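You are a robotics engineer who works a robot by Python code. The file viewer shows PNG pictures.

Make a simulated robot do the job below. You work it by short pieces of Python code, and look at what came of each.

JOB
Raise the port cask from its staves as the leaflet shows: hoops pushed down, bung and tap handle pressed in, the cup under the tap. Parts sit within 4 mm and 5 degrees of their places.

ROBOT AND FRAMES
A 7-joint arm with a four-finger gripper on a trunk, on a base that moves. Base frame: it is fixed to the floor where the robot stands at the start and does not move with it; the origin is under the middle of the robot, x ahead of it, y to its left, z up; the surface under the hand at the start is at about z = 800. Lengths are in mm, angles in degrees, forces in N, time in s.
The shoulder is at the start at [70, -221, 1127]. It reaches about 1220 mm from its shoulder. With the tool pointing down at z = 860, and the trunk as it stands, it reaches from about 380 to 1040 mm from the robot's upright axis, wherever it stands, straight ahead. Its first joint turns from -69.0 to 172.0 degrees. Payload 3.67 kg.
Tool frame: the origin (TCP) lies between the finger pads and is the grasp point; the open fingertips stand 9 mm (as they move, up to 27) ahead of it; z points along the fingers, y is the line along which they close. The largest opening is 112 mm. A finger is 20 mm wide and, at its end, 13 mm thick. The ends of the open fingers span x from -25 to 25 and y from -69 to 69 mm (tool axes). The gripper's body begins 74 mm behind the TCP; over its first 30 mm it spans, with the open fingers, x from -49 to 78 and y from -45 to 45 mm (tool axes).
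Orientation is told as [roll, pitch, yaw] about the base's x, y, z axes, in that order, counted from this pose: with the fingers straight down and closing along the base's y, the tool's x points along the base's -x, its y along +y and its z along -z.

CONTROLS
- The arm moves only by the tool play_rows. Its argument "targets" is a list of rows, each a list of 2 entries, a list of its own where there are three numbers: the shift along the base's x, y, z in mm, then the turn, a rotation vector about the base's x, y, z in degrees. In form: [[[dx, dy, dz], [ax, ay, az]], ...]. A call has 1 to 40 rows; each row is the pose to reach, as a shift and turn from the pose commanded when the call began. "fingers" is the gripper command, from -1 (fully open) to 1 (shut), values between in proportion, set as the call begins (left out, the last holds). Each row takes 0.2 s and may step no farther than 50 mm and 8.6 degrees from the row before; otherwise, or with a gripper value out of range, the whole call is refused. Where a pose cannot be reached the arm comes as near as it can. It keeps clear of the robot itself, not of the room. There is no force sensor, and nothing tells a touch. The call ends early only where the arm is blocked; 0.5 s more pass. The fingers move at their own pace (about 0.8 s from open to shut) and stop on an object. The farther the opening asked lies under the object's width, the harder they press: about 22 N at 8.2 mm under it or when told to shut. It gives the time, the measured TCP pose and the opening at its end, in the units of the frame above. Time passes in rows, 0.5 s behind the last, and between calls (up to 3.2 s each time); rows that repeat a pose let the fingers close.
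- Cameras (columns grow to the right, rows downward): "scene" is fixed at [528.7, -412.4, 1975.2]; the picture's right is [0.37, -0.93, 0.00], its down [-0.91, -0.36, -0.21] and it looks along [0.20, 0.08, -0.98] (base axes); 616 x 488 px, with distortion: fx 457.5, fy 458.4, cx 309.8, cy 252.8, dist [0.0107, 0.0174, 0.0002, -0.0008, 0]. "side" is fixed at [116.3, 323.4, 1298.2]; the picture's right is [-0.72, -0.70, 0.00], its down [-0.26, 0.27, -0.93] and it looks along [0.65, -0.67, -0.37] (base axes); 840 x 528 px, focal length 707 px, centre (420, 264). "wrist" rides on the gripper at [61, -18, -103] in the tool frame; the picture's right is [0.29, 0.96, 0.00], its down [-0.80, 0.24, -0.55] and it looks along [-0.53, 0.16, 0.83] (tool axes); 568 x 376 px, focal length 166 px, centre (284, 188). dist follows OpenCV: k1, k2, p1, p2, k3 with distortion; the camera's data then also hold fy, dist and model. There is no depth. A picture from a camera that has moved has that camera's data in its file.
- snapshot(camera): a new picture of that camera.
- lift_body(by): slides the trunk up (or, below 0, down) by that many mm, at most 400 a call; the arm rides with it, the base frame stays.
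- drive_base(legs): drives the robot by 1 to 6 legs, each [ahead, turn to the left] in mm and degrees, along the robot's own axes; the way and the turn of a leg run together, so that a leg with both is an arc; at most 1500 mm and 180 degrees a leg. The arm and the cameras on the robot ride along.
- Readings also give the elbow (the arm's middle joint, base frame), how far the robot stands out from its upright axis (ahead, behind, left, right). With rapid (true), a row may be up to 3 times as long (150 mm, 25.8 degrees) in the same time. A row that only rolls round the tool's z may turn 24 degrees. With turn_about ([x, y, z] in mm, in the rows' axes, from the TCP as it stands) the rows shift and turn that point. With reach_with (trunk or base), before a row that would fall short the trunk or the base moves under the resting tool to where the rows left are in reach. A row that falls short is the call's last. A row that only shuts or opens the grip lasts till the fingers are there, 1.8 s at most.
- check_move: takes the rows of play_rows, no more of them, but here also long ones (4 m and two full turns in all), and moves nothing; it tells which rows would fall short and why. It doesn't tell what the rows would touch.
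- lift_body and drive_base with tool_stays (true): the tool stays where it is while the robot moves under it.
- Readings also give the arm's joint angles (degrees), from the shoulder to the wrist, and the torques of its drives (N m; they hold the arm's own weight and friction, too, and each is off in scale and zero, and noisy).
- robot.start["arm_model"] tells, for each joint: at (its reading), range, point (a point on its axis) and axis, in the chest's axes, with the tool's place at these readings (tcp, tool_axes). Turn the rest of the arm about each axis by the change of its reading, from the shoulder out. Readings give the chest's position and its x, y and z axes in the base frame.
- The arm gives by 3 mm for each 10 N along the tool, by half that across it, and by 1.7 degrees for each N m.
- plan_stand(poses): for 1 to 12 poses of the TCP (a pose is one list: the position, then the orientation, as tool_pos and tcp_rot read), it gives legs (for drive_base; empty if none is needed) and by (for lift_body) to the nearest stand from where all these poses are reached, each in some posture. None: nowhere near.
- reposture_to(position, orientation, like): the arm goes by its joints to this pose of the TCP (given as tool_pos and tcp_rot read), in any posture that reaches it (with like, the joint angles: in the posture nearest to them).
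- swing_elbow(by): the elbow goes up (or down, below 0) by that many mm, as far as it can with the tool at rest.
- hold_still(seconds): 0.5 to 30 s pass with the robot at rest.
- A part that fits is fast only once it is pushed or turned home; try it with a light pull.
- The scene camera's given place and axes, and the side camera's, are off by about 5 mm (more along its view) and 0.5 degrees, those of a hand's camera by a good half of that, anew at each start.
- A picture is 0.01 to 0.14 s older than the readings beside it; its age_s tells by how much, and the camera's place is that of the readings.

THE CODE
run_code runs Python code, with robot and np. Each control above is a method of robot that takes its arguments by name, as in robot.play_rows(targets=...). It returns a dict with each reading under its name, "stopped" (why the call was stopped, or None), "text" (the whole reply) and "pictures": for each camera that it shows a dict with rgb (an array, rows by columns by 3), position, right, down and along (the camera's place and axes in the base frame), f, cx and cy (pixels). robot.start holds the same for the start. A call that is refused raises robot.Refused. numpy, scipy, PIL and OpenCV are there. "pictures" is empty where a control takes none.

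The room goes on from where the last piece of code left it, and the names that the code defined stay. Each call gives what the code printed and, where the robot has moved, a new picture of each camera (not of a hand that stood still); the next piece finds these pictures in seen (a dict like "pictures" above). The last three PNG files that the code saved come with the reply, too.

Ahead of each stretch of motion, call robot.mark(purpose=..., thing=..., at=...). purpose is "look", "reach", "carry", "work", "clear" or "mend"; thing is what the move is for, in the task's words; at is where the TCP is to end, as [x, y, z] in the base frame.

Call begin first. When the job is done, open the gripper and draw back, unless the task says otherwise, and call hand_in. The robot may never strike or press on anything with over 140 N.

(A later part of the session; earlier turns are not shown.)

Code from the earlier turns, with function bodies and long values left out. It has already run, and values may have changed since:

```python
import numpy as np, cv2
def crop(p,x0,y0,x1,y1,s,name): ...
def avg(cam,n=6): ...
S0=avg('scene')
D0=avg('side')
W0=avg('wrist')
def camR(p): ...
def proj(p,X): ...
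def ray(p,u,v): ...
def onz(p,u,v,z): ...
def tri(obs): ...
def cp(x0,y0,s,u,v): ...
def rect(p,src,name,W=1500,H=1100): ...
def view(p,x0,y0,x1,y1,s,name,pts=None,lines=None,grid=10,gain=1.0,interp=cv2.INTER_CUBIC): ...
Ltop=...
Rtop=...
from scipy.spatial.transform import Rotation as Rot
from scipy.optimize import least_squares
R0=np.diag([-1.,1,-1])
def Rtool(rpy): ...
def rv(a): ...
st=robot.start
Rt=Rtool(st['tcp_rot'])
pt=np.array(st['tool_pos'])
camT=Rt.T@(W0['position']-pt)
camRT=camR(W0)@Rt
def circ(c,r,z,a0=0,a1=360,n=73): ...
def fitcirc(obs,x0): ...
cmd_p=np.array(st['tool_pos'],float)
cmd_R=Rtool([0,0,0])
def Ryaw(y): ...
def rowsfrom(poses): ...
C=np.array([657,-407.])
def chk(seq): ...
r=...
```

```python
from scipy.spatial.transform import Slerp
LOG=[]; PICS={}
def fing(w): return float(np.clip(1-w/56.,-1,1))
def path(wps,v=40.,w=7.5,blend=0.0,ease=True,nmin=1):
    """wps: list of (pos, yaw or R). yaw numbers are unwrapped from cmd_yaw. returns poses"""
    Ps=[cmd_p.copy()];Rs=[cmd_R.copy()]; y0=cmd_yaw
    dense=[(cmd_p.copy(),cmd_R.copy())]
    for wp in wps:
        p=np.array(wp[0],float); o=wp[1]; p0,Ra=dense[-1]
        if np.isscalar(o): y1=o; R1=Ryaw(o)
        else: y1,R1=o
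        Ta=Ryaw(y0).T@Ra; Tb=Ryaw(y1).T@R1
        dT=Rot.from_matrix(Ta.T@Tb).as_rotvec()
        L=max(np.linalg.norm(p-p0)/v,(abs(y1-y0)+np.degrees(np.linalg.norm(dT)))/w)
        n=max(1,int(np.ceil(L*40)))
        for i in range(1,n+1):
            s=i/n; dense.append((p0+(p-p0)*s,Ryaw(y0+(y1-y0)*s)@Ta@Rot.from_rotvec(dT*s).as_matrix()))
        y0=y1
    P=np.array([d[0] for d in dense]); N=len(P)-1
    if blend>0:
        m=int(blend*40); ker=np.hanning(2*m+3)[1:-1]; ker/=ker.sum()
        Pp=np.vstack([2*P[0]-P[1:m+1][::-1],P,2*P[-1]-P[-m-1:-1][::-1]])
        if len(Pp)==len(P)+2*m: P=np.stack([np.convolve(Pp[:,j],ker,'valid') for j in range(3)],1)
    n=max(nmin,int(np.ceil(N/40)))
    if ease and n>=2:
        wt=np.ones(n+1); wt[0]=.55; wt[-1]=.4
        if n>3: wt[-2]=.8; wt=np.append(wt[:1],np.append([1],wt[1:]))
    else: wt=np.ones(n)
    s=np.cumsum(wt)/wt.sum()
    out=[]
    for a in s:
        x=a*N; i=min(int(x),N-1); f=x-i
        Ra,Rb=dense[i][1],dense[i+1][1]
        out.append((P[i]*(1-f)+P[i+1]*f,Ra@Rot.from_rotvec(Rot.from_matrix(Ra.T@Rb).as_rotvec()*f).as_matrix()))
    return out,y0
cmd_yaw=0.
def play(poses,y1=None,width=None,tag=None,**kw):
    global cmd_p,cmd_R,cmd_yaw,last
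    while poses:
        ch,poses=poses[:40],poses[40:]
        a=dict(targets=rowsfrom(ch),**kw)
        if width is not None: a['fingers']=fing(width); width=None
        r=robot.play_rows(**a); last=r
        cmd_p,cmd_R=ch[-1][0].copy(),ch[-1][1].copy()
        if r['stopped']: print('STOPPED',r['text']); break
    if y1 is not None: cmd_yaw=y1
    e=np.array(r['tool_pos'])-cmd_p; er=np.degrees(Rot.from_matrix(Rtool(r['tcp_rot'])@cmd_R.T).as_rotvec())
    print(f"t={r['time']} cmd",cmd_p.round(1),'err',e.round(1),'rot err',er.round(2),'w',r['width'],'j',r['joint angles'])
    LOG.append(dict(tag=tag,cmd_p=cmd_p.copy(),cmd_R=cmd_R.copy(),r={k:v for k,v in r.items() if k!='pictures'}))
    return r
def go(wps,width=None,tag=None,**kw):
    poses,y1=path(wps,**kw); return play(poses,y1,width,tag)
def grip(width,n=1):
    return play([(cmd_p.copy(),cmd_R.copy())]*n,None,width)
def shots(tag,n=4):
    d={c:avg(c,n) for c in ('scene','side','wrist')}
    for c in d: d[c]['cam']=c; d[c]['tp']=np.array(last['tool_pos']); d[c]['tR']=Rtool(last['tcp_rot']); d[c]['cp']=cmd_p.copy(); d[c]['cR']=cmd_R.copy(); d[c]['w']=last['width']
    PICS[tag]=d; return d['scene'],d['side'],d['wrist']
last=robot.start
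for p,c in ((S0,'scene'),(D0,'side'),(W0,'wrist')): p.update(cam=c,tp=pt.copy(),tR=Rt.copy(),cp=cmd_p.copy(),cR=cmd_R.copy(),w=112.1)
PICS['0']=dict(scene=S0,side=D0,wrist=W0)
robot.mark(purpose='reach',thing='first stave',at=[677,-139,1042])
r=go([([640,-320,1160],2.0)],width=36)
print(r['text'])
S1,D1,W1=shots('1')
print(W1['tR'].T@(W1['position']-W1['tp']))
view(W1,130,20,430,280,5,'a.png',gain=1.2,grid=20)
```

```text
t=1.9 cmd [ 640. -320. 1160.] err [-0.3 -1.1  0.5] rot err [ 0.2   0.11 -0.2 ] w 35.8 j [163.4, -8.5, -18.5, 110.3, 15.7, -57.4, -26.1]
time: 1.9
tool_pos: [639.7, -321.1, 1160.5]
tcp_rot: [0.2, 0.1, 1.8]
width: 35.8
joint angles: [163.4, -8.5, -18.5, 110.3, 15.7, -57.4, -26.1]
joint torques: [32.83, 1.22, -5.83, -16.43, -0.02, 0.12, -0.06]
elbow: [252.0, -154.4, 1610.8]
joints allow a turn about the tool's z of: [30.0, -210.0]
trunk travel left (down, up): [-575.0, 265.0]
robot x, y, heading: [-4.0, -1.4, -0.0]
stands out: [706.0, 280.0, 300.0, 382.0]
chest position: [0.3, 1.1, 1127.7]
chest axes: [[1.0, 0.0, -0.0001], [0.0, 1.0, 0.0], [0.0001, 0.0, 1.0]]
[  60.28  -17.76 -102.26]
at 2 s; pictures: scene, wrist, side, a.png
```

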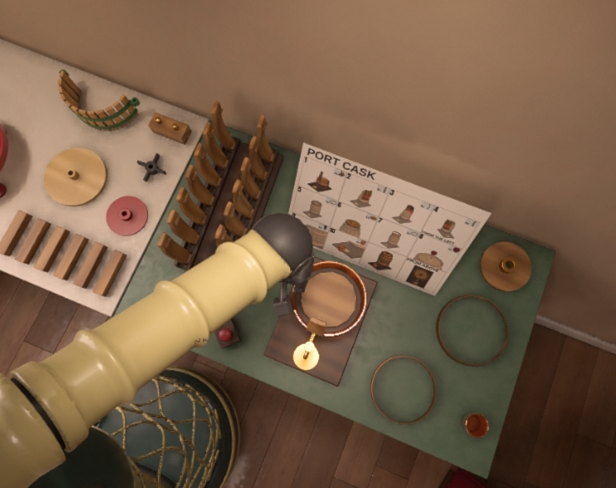

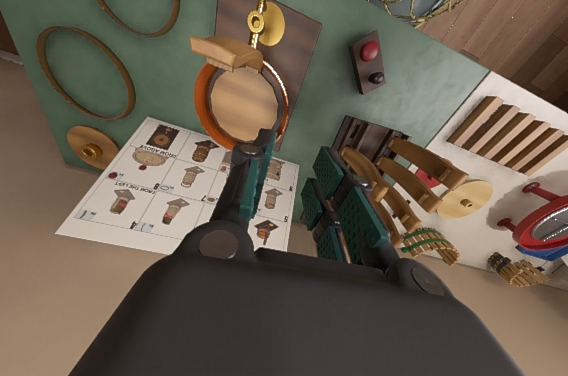

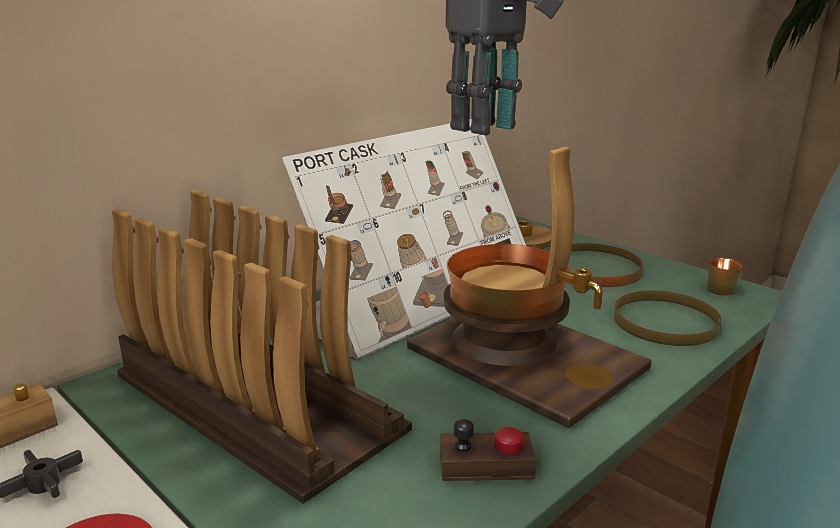

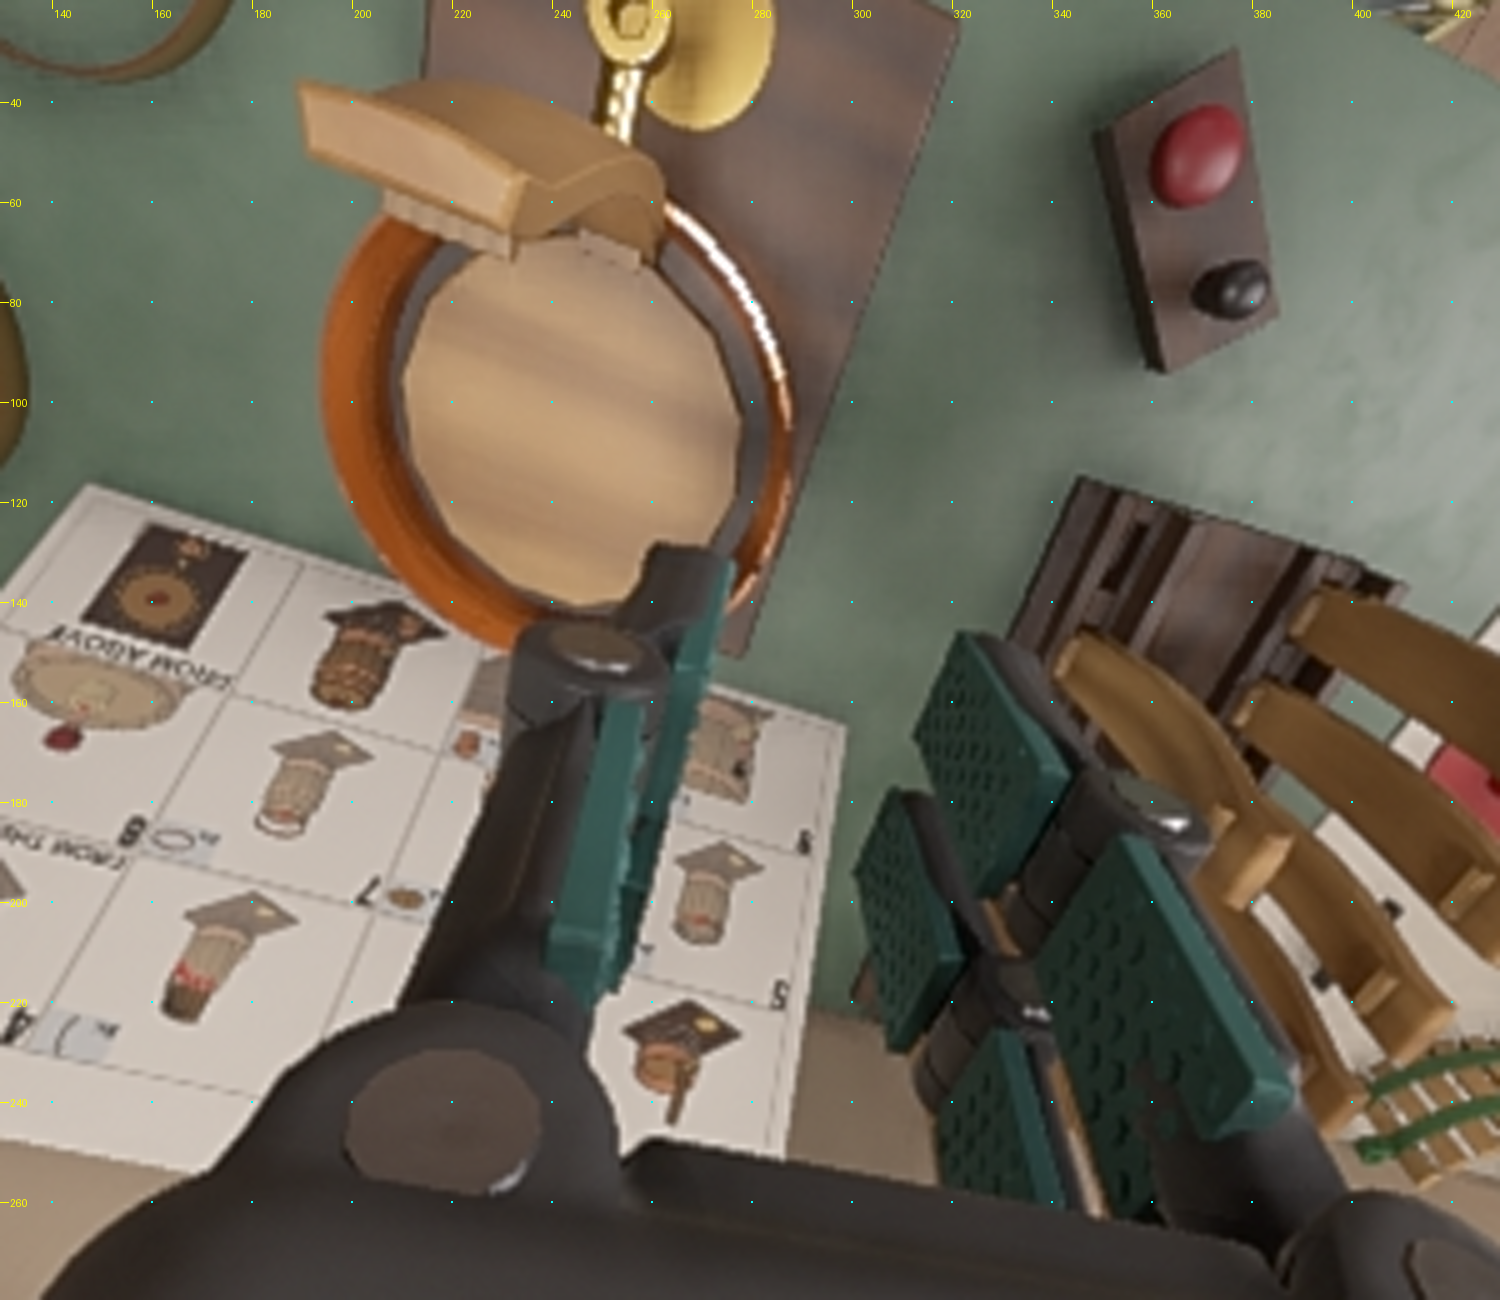

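```python
for W in (W0,W1):
    print('rel reading',W['tR'].T@(W['position']-W['tp']),'rel cmd',W['cR'].T@(W['position']-W['cp']))
    print(np.round(camR(W)@W['tR'],4)); print(np.round(camR(W)@W['cR'],4))
    print(W['position'],W['right'])
view(D1,435,0,570,140,9,'a.png',gain=1.3,pts=[cmd_p])
view(W1,180,0,330,150,9,'b.png',gain=1.2)
view(S1,255,245,445,430,7,'c.png')
```

```text
rel reading [  61.98  -21.7  -101.99] rel cmd [  61.8  -21.7 -102.1]
[[ 0.29  0.96 -0.  ]
 [-0.8   0.24 -0.56]
 [-0.53  0.16  0.83]]
[[ 0.29  0.96 -0.  ]
 [-0.8   0.24 -0.55]
 [-0.53  0.16  0.83]]
[ 482.1 -515.7 1268.6] [-0.29  0.96  0.  ]
rel reading [  60.28  -17.76 -102.26] rel cmd [  60.5  -19.  -102.8]
[[ 0.29  0.96  0.  ]
 [-0.8   0.24 -0.56]
 [-0.53  0.16  0.83]]
[[ 0.29  0.96 -0.  ]
 [-0.8   0.24 -0.55]
 [-0.53  0.16  0.83]]
[ 580.2 -341.1 1262.8] [-0.32  0.95  0.  ]
at 2 s; pictures: a.png, b.png, c.png
```

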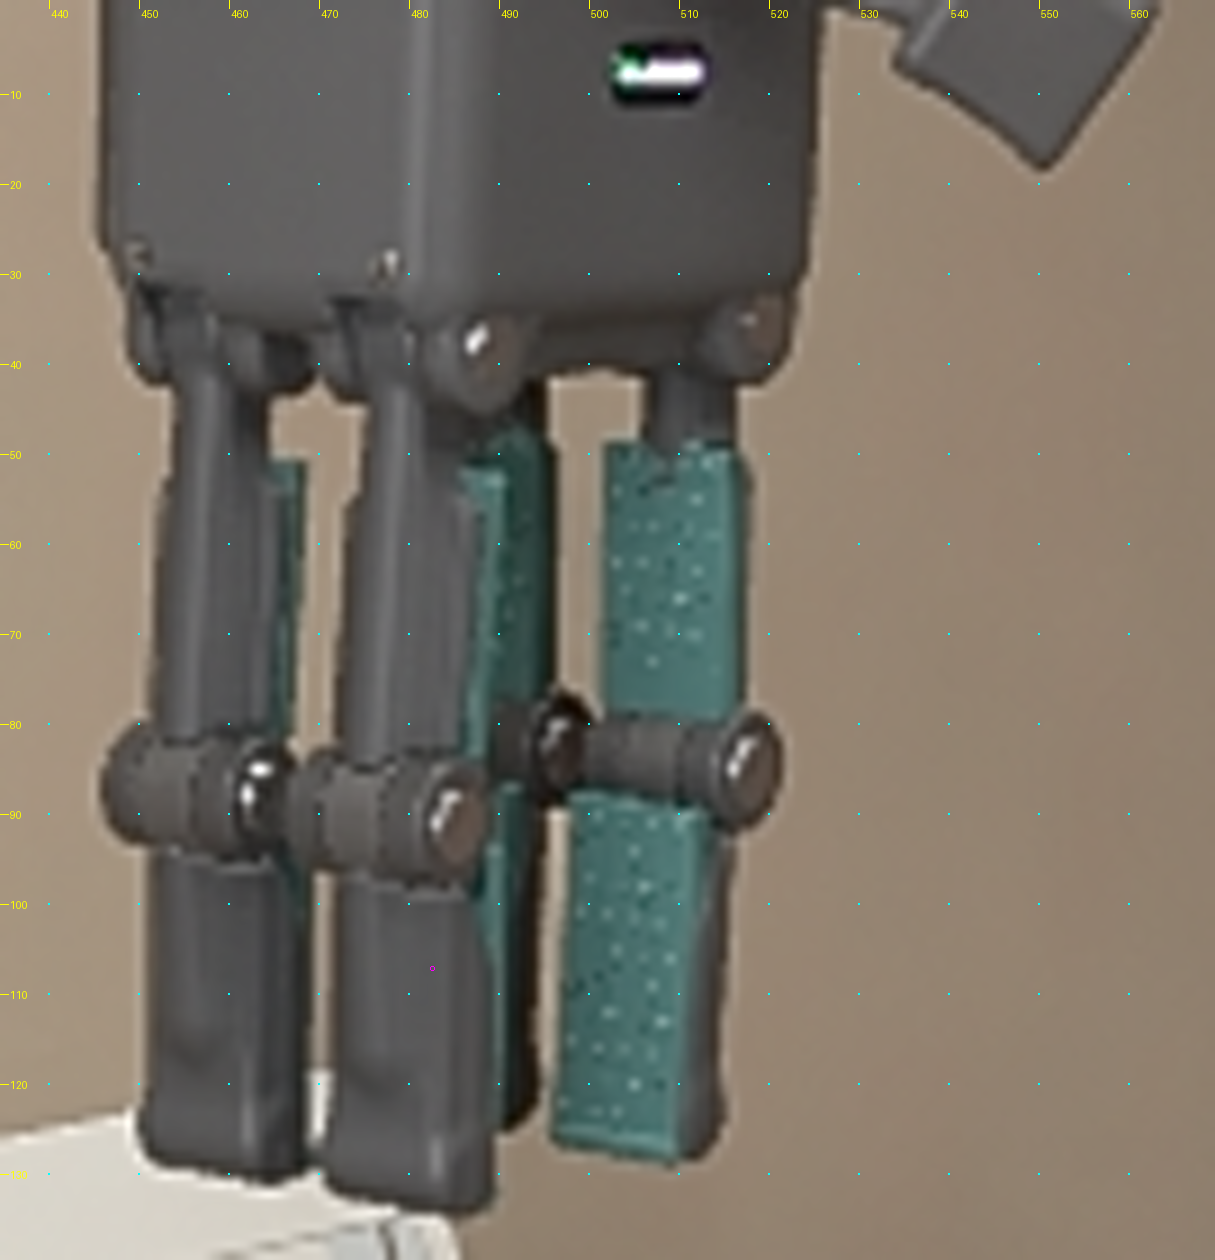

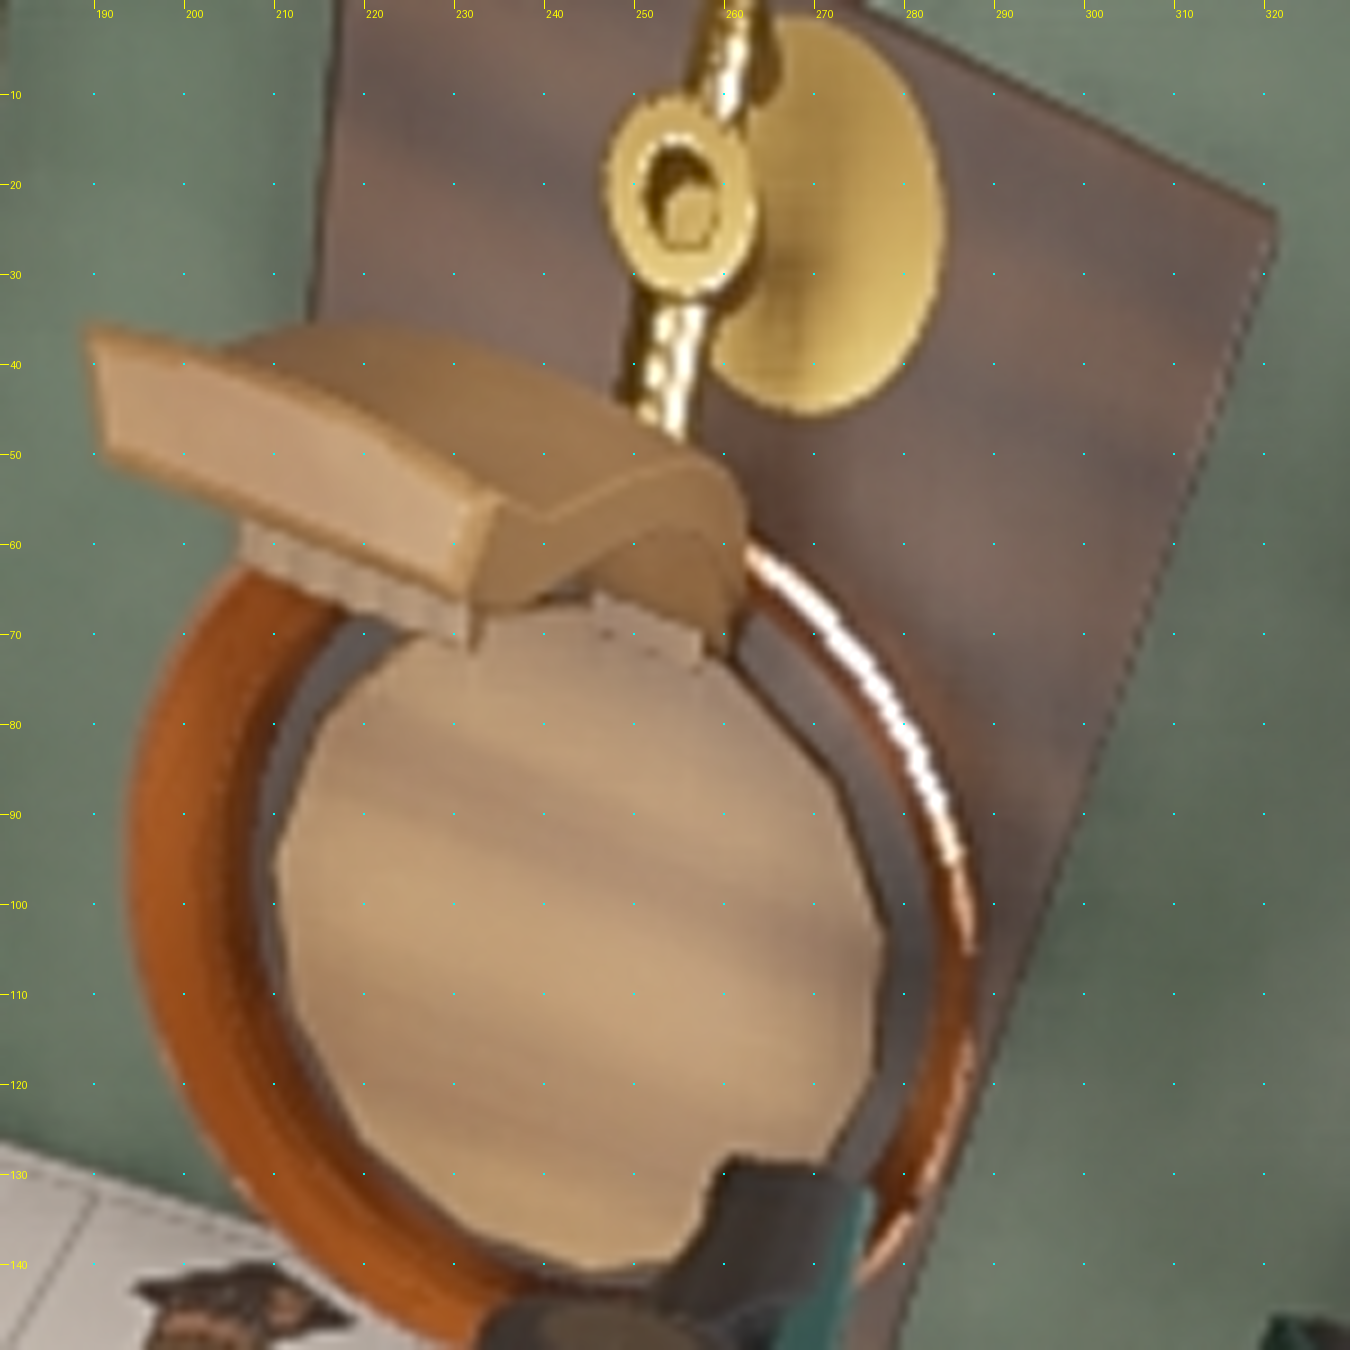

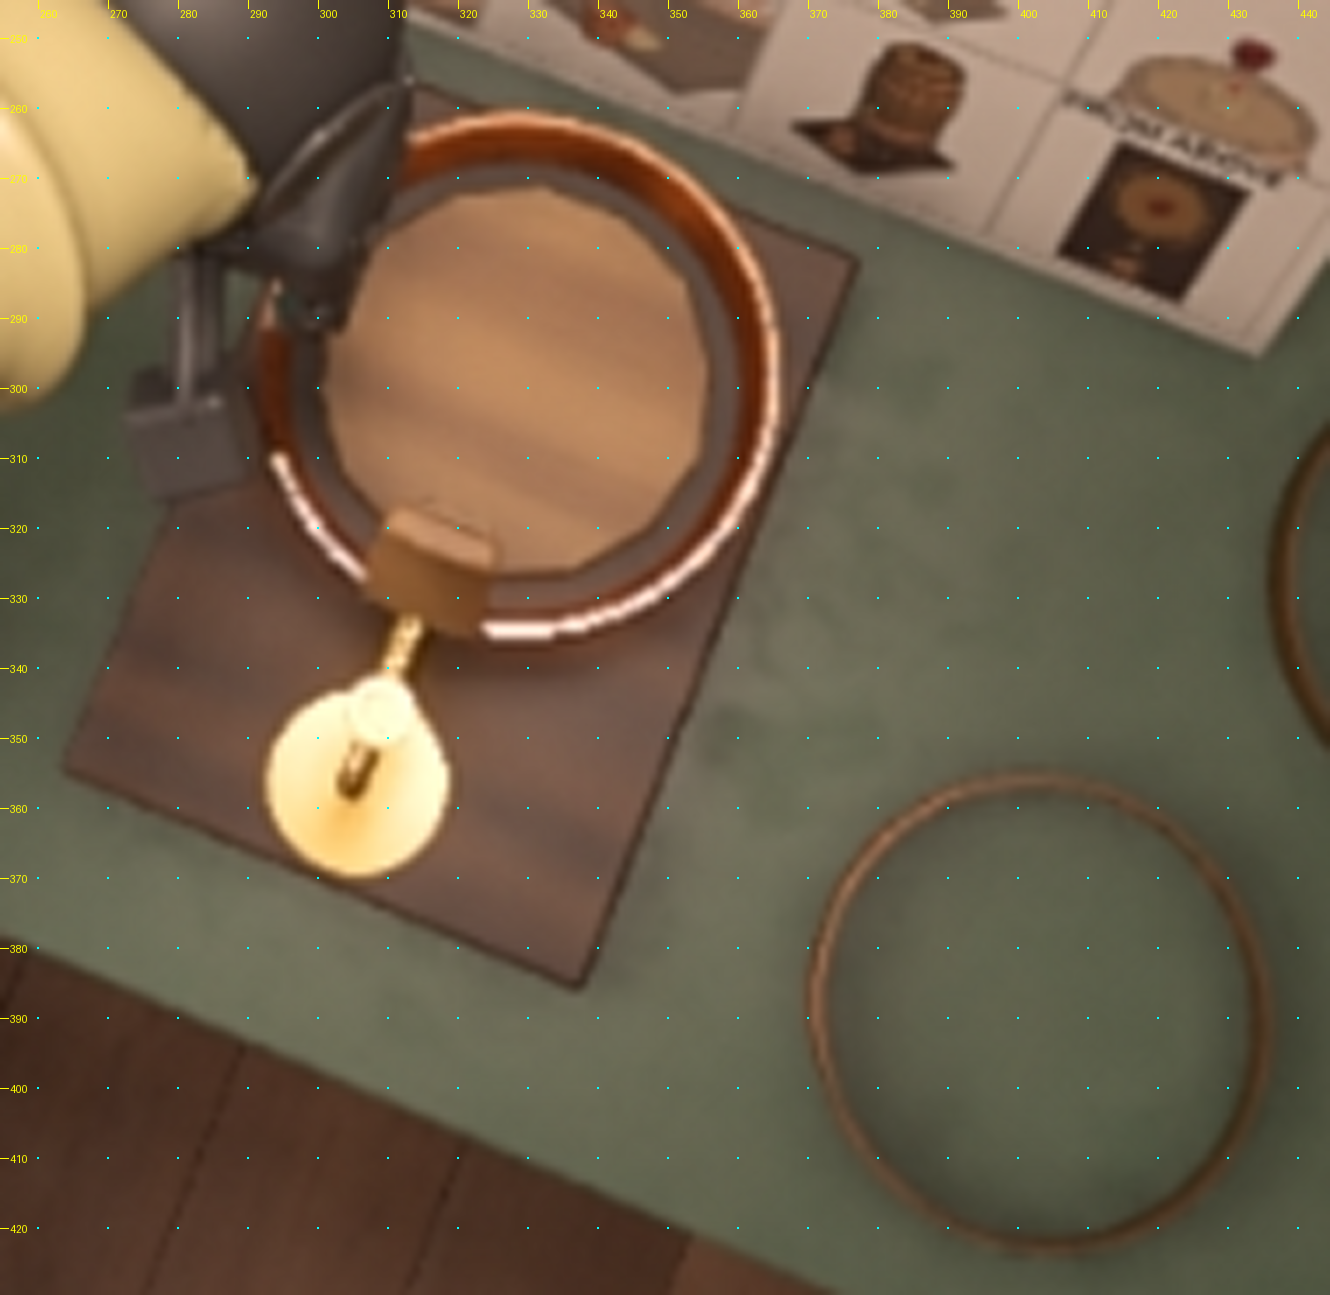

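```python
import copy
camR0=camR(W0)@Rtool([0,0.05,0]); camR0=Rot.from_matrix([camR(W0)@W0['tR'],camR(W1)@W1['tR']]).mean().as_matrix()
PR={}; X={}
def par(n,v,s=None):
    X[n]=np.atleast_1d(np.array(v,float)).copy(); PR[n]=(X[n].copy(),None if s is None else np.broadcast_to(np.array(s,float),X[n].shape).copy())
par('scene',[0]*6,[5,5,8,.5,.5,.5]); par('side',[0]*6,[6,6,6,.5,.5,.5]); par('wrist',[0]*6,[3,3,3,.35,.35,.35])
def addshot(t,sp=.7,sr=.15): par('T'+t,[0]*6,[sp]*3+[sr]*3)
addshot('0',1.0);addshot('1')
def toolpose(t,X):
    p=PICS[t]['wrist']; d=X.get('T'+t,np.zeros(6))
    Rm=p.get('mR')
    if Rm is None:
        Rm=p['mR']=Rot.from_matrix([p['tR'],p['cR'],camR(p).T@camR0]).mean().as_matrix()
        p['mp']=(p['tp']+p['cp']+p['position']-Rm@np.array([61,-18,-103.]))/3
    return p['mp']+d[:3], rv(d[3:])@Rm
RS={'scene':camR(S0),'side':camR(D0)}
def cam(t,c,X=None):
    if X is None: X=globals()['X']
    p=PICS[t][c]; q={k:p[k] for k in ('f','fy','dist','rgb') if k in p}; q['cx']=p['cx']-.5; q['cy']=p['cy']-.5
    d=X[c]
    if c=='wrist':
        tp,tR=toolpose(t,X); R=rv(d[3:])@camR0@tR.T; q['position']=tp+tR@(np.array([61,-18,-103.])+d[:3])
    else:
        R=rv(d[3:])@RS[c]; q['position']=p['position']+d[:3]
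    q['right'],q['down'],q['along']=R; q['R']=R
    return q
_camR=camR
def camR(p): return p['R'] if 'R' in p else _camR(p)
PTS={
'NL':[('0','side',568.6,419),('0','scene',263.5,354.3),('0','wrist',369,103.8),('1','wrist',321,23.3)],
'NR':[('0','side',650.5,360),('1','scene',337.3,385.5),('0','wrist',293.6,75.2)],
'FL':[('0','side',407,340),('0','scene',306,253.3),('1','wrist',278,151)],
'disc':[('0','side',589.5,375.9),('1','scene',305.5,356.4),('0','wrist',326.5,105.4)],
'tap':[('0','side',582.5,271),('0','scene',309.2,345.8),('0','wrist',337.3,131.3),('1','wrist',255.3,21.3)],
'b1':[('0','side',442.3,461),('0','scene',206,311.5),('1','wrist',385,82.5)],
'b2':[('0','side',440,433.3),('0','scene',224,303),('1','wrist',362,93.5)],
'b3':[('0','side',528,432),('0','scene',239,339),('1','wrist',351,45)],
'b4':[('0','side',536,459.3),('0','scene',220.7,347.7),('1','wrist',377,29),('0','wrist',414,106.7)],
'lTL':[('0','side',*cp(270,105,5,62,260)),('0','scene',*cp(275,135,6,172,44))],
'lTR':[('0','side',*cp(270,105,5,1040,63)),('0','scene',*cp(275,135,6,1298,468)),('1','wrist',55,234)],
'lBL':[('0','side',*cp(270,105,5,438,1268)),('0','scene',*cp(275,135,6,52,603)),('1','wrist',298.5,164.3),('0','wrist',338.3,200)],
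'lBR':[('0','scene',434.2,295.6),('1','wrist',146.8,116),('0','wrist',216.6,169)],
'ttop':[('0','side',559.8,149.3),('0','scene',317.4,321.3),('1','wrist',212.5,50.3)],
'R1':[('0','side',337.6,238.9),('0','scene',218.5,231.0),('1','wrist',381,193.5)],
}
for i,(a,b) in enumerate(Ltop): PTS['Lt%d'%i]=[('0','side',*a),('0','scene',*b)]
for i,(a,b) in enumerate(Rtop[1:]): PTS['Rt%d'%(i+1)]=[('0','side',*a),('0','scene',*b)]
for n,o in PTS.items(): par(n,tri([(cam(t,c),u,v) for t,c,u,v in o])[0])
par('tip',[9,26],[.7,2]); par('padx',[25,5],[.5,.7])
PADS=[('0','wrist',0,1,-1,217.3,122),('0','wrist',1,1,-1,216.5,150.3),('0','wrist',1,-1,-1,214,163.8),('0','wrist',0,1,1,374,168.8),('0','wrist',1,1,1,359.5,189.5),('0','wrist',1,-1,1,352.5,200),('0','wrist',0,-1,1,341.5,215),
('1','wrist',0,1,1,321.5,146),('1','wrist',1,1,1,312,167.2),('1','wrist',1,-1,1,307.6,177.6),('1','wrist',0,-1,1,300.2,194),('1','wrist',0,1,-1,276.6,132),
('0','side',0,1,-1,673.7,96.3),('0','side',1,1,-1,659.2,95),('0','side',1,-1,-1,652.3,93.8),('0','side',0,-1,-1,637.8,92.5),('1','side',0,1,-1,509.5,128),('1','side',1,1,-1,495.8,126.5)]
def r_pts(X,cams):
    out=[]
    for n,o in PTS.items():
        for t,c,u,v in o: out+=list((proj(cams(t,c),X[n])[0]-[u,v])/.5)
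    for t,c,i,sx,sy,u,v in PADS:
        tp,tR=toolpose(t,X); w=PICS[t][c]['w']
        q=tp+tR@np.array([sx*X['padx'][i],sy*w/2,X['tip'][int(t)]])
        out+=list((proj(cams(t,c),q)[0]-[u,v])/.8)
    return np.array(out)
def solve(names,terms,loss='soft_l1',show=True,nfev=30):
    sizes=[len(X[n]) for n in names]; off=np.cumsum([0]+sizes)
    def unpack(x):
        Y=dict(X)
        for n,a,b in zip(names,off,off[1:]): Y[n]=x[a:b]
        return Y
    def res(x):
        Y=unpack(x); cache={}
        def cams(t,c):
            k=(t,c) if c=='wrist' else c
            if k not in cache: cache[k]=cam(t,c,Y)
            return cache[k]
        o=[f(Y,cams) for f in terms]
        if loss: o=[np.sign(a)*np.sqrt(4*np.log1p(a*a/4)) for a in o]
        for n in names:
            if PR[n][1] is not None: o.append((Y[n]-PR[n][0])/PR[n][1])
        return np.concatenate(o)
    s=least_squares(res,np.concatenate([X[n] for n in names]),max_nfev=nfev,x_scale='jac')
    X.update({k:v.copy() for k,v in unpack(s.x).items()})
    try: sd=np.sqrt(np.diag(np.linalg.inv(s.jac.T@s.jac)))
    except Exception: sd=np.zeros(len(s.x))
    if show:
        print('rms',np.sqrt(np.mean(s.fun**2)),len(s.fun))
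        for n,a,b in zip(names,off,off[1:]): print(n,X[n],'+-',sd[a:b])
    return s
s=solve(list(X),[r_pts])
print(r_pts(X,cam)[-36:].reshape(-1,2)*.8)
```

```text
rms 0.39483894119475343 214
scene [-0.88  2.33 -4.32 -0.04  0.23 -0.2 ] +- [3.24 3.19 3.62 0.2  0.2  0.17]
side [-3.7  -0.07 -1.41  0.06  0.21  0.33] +- [3.08 3.42 3.35 0.21 0.18 0.19]
wrist [-1.22 -5.11  2.55  0.13  0.16 -0.  ] +- [0.52 0.53 0.78 0.21 0.2  0.16]
T0 [ 0.35  0.18  0.31  0.01  0.02 -0.03] +- [0.79 0.85 0.8  0.13 0.12 0.12]
T1 [-0.1  -0.13 -0.1   0.04 -0.03 -0.02] +- [0.63 0.64 0.63 0.12 0.12 0.12]
NL [ 478.07 -303.1   815.1 ] +- [1.52 1.38 2.12]
NR [ 476.3  -497.95  815.93] +- [1.56 1.6  2.15]
FL [ 752.12 -305.49  815.23] +- [1.85 1.54 2.38]
disc [ 511.41 -401.07  817.47] +- [1.51 1.47 2.11]
tap [ 536.53 -400.55  957.73] +- [1.04 1.02 1.55]
b1 [ 521.2  -129.94  826.31] +- [1.64 1.6  2.21]
b2 [ 556.39 -164.32  825.8 ] +- [1.61 1.55 2.2 ]
b3 [ 488.89 -234.88  825.84] +- [1.56 1.45 2.13]
b4 [ 453.12 -200.85  826.66] +- [1.59 1.47 2.15]
lTL [ 926.17 -233.42 1064.56] +- [2.21 1.61 1.97]
lTR [ 922.79 -649.87 1066.06] +- [2.36 2.15 2.08]
lBL [ 776.32 -231.93  805.58] +- [1.94 1.59 2.46]
lBR [ 771.95 -648.95  808.4 ] +- [2.37 2.44 4.14]
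ttop [ 582.89 -400.12 1104.01] +- [0.74 0.83 1.23]
R1 [ 686.5  -134.71 1030.1 ] +- [1.3  1.36 1.63]
Lt0 [ 625.95  -29.15 1029.83] +- [1.63 1.77 1.87]
Lt1 [ 679.53  -25.39 1029.83] +- [1.74 1.8  1.91]
Lt2 [ 732.88  -22.17 1029.77] +- [1.85 1.85 1.96]
Lt3 [ 786.14  -18.64 1029.78] +- [2.   1.9  2.04]
Lt4 [ 839.6   -15.3  1029.61] +- [2.16 1.97 2.13]
Lt5 [ 893.23  -12.09 1029.61] +- [2.34 2.04 2.23]
Lt6 [ 947.48   -8.6  1029.33] +- [2.54 2.13 2.35]
Rt1 [ 740.24 -131.06 1030.41] +- [1.68 1.56 1.78]
Rt2 [ 793.42 -127.43 1030.12] +- [1.84 1.62 1.87]
Rt3 [ 847.17 -124.41 1030.11] +- [2.02 1.69 1.97]
Rt4 [ 900.37 -120.55 1030.02] +- [2.21 1.77 2.08]
Rt5 [ 954.06 -117.28 1030.03] +- [2.44 1.87 2.22]
tip [ 8.77 26.29] +- [0.65 0.88]
padx [24.74  5.3 ] +- [0.25 0.25]
[[ 0.35  0.21]
 [-0.97  0.25]
 [ 0.53  0.13]
 [-0.38 -0.45]
 [ 0.02 -0.23]
 [ 0.23 -0.65]
 [ 0.13  0.84]
 [-0.28 -0.5 ]
 [-0.15 -0.36]
 [-0.3  -0.4 ]
 [-0.39  0.26]
 [ 0.65  0.16]
 [ 0.12  0.27]
 [ 0.28 -0.12]
 [-0.47  0.18]
 [ 0.28 -0.14]
 [-0.56 -0.11]
 [-0.23 -0.84]]
at 2 s; pictures: none, as the robot has not moved
```

```python
A14=np.pi/14
par('C',[653,-403.5]); par('cyaw',[-.7]); par('zb',[816]); par('board',[-176,99,97.5]); par('disc2',[-142,31]); 
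par('rim',[85,930]); par('head',[63.5,904]); par('zf',[884],[3]); par('ped',[88,884])
par('stv',[64.5,9,12,20,0.3,220,0.0],[2,2,4,4,1,4,.3]) # a0, thickness(crown), bulge, straight, gap, L, shape
par('crown',[1.5],[1])
def Rz(a): return rv([0,0,a])
def ck(P,X): return np.asarray(P,float)@Rz(X['cyaw'][0]).T+[X['C'][0],X['C'][1],0]
def prof(z,X):
    a0,th,b,s,g,L,sh=X['stv']; u=np.clip((z-L/2)/(L/2-s),-1,1)
    return a0+b*((1-sh)*(1-u*u)+sh*np.cos(u*np.pi/2)**2)
def sedge(z,kind,side,X):
    """stave frame: x outward from cask axis, y tangent (ccw), z from foot"""
    z=np.asarray(z,float); a0,th,b,s,g,L,sh=X['stv']; a=prof(z,X)
    if kind=='i': r=a
    elif kind=='o': r=a+th-X['crown'][0]*side*side
    return np.stack([r,side*(r*np.tan(A14)-g),z+0*r],1)
def slot(P,k,X): return ck(P@Rz(180+k*360/14).T+[0,0,X['zf'][0]],X)
def seg(a,b,n): return np.linspace(np.array(a,float),np.array(b,float),n)
def poly(X,j,n=7):
    Rr=X['head'][0]/np.cos(A14); a=np.pi+2*A14*j
    f=lambda a:[Rr*np.cos(a),Rr*np.sin(a),X['head'][1]]
    return ck(seg(f(a-A14),f(a+A14),n+2)[1:-1],X)
def stopring(X,z=None):
    if z is None: z=X['stv'][5]
    o=[sedge([z],'o',s,X)[0] for s in np.linspace(-1,1,7)]
    return np.array([sedge([z],'i',-1,X)[0]]+o+[sedge([z],'i',1,X)[0],sedge([z],'i',-1,X)[0]])
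def stavelines(X):
    z=np.linspace(0,X['stv'][5],45)
    return [sedge(z,k,s,X) for k in 'io' for s in (-1,1)]+[stopring(X),stopring(X,0)]
def standlines(X):
    b=X['board']; zb=X['zb'][0]
    return [ck([[b[0],-b[2],zb],[b[0],b[2],zb],[b[1],b[2],zb],[b[1],-b[2],zb],[b[0],-b[2],zb]],X),ck(circ([X['disc2'][0],0],X['disc2'][1],zb),X),ck(circ([0,0],*X['rim']),X),np.vstack([poly(X,j) for j in range(15)]),ck(circ([0,0],*X['ped']),X)]
Ls=standlines(X)+[slot(l,0,X) for l in stavelines(X)]
view(cam('0','side'),435,135,620,345,7,'a.png',lines=Ls)
view(cam('1','wrist'),180,0,330,150,9,'b.png',lines=Ls)
view(cam('0','wrist'),260,70,380,220,9,'c.png',lines=Ls)
```

```text
at 2 s; pictures: a.png, b.png, c.png
```

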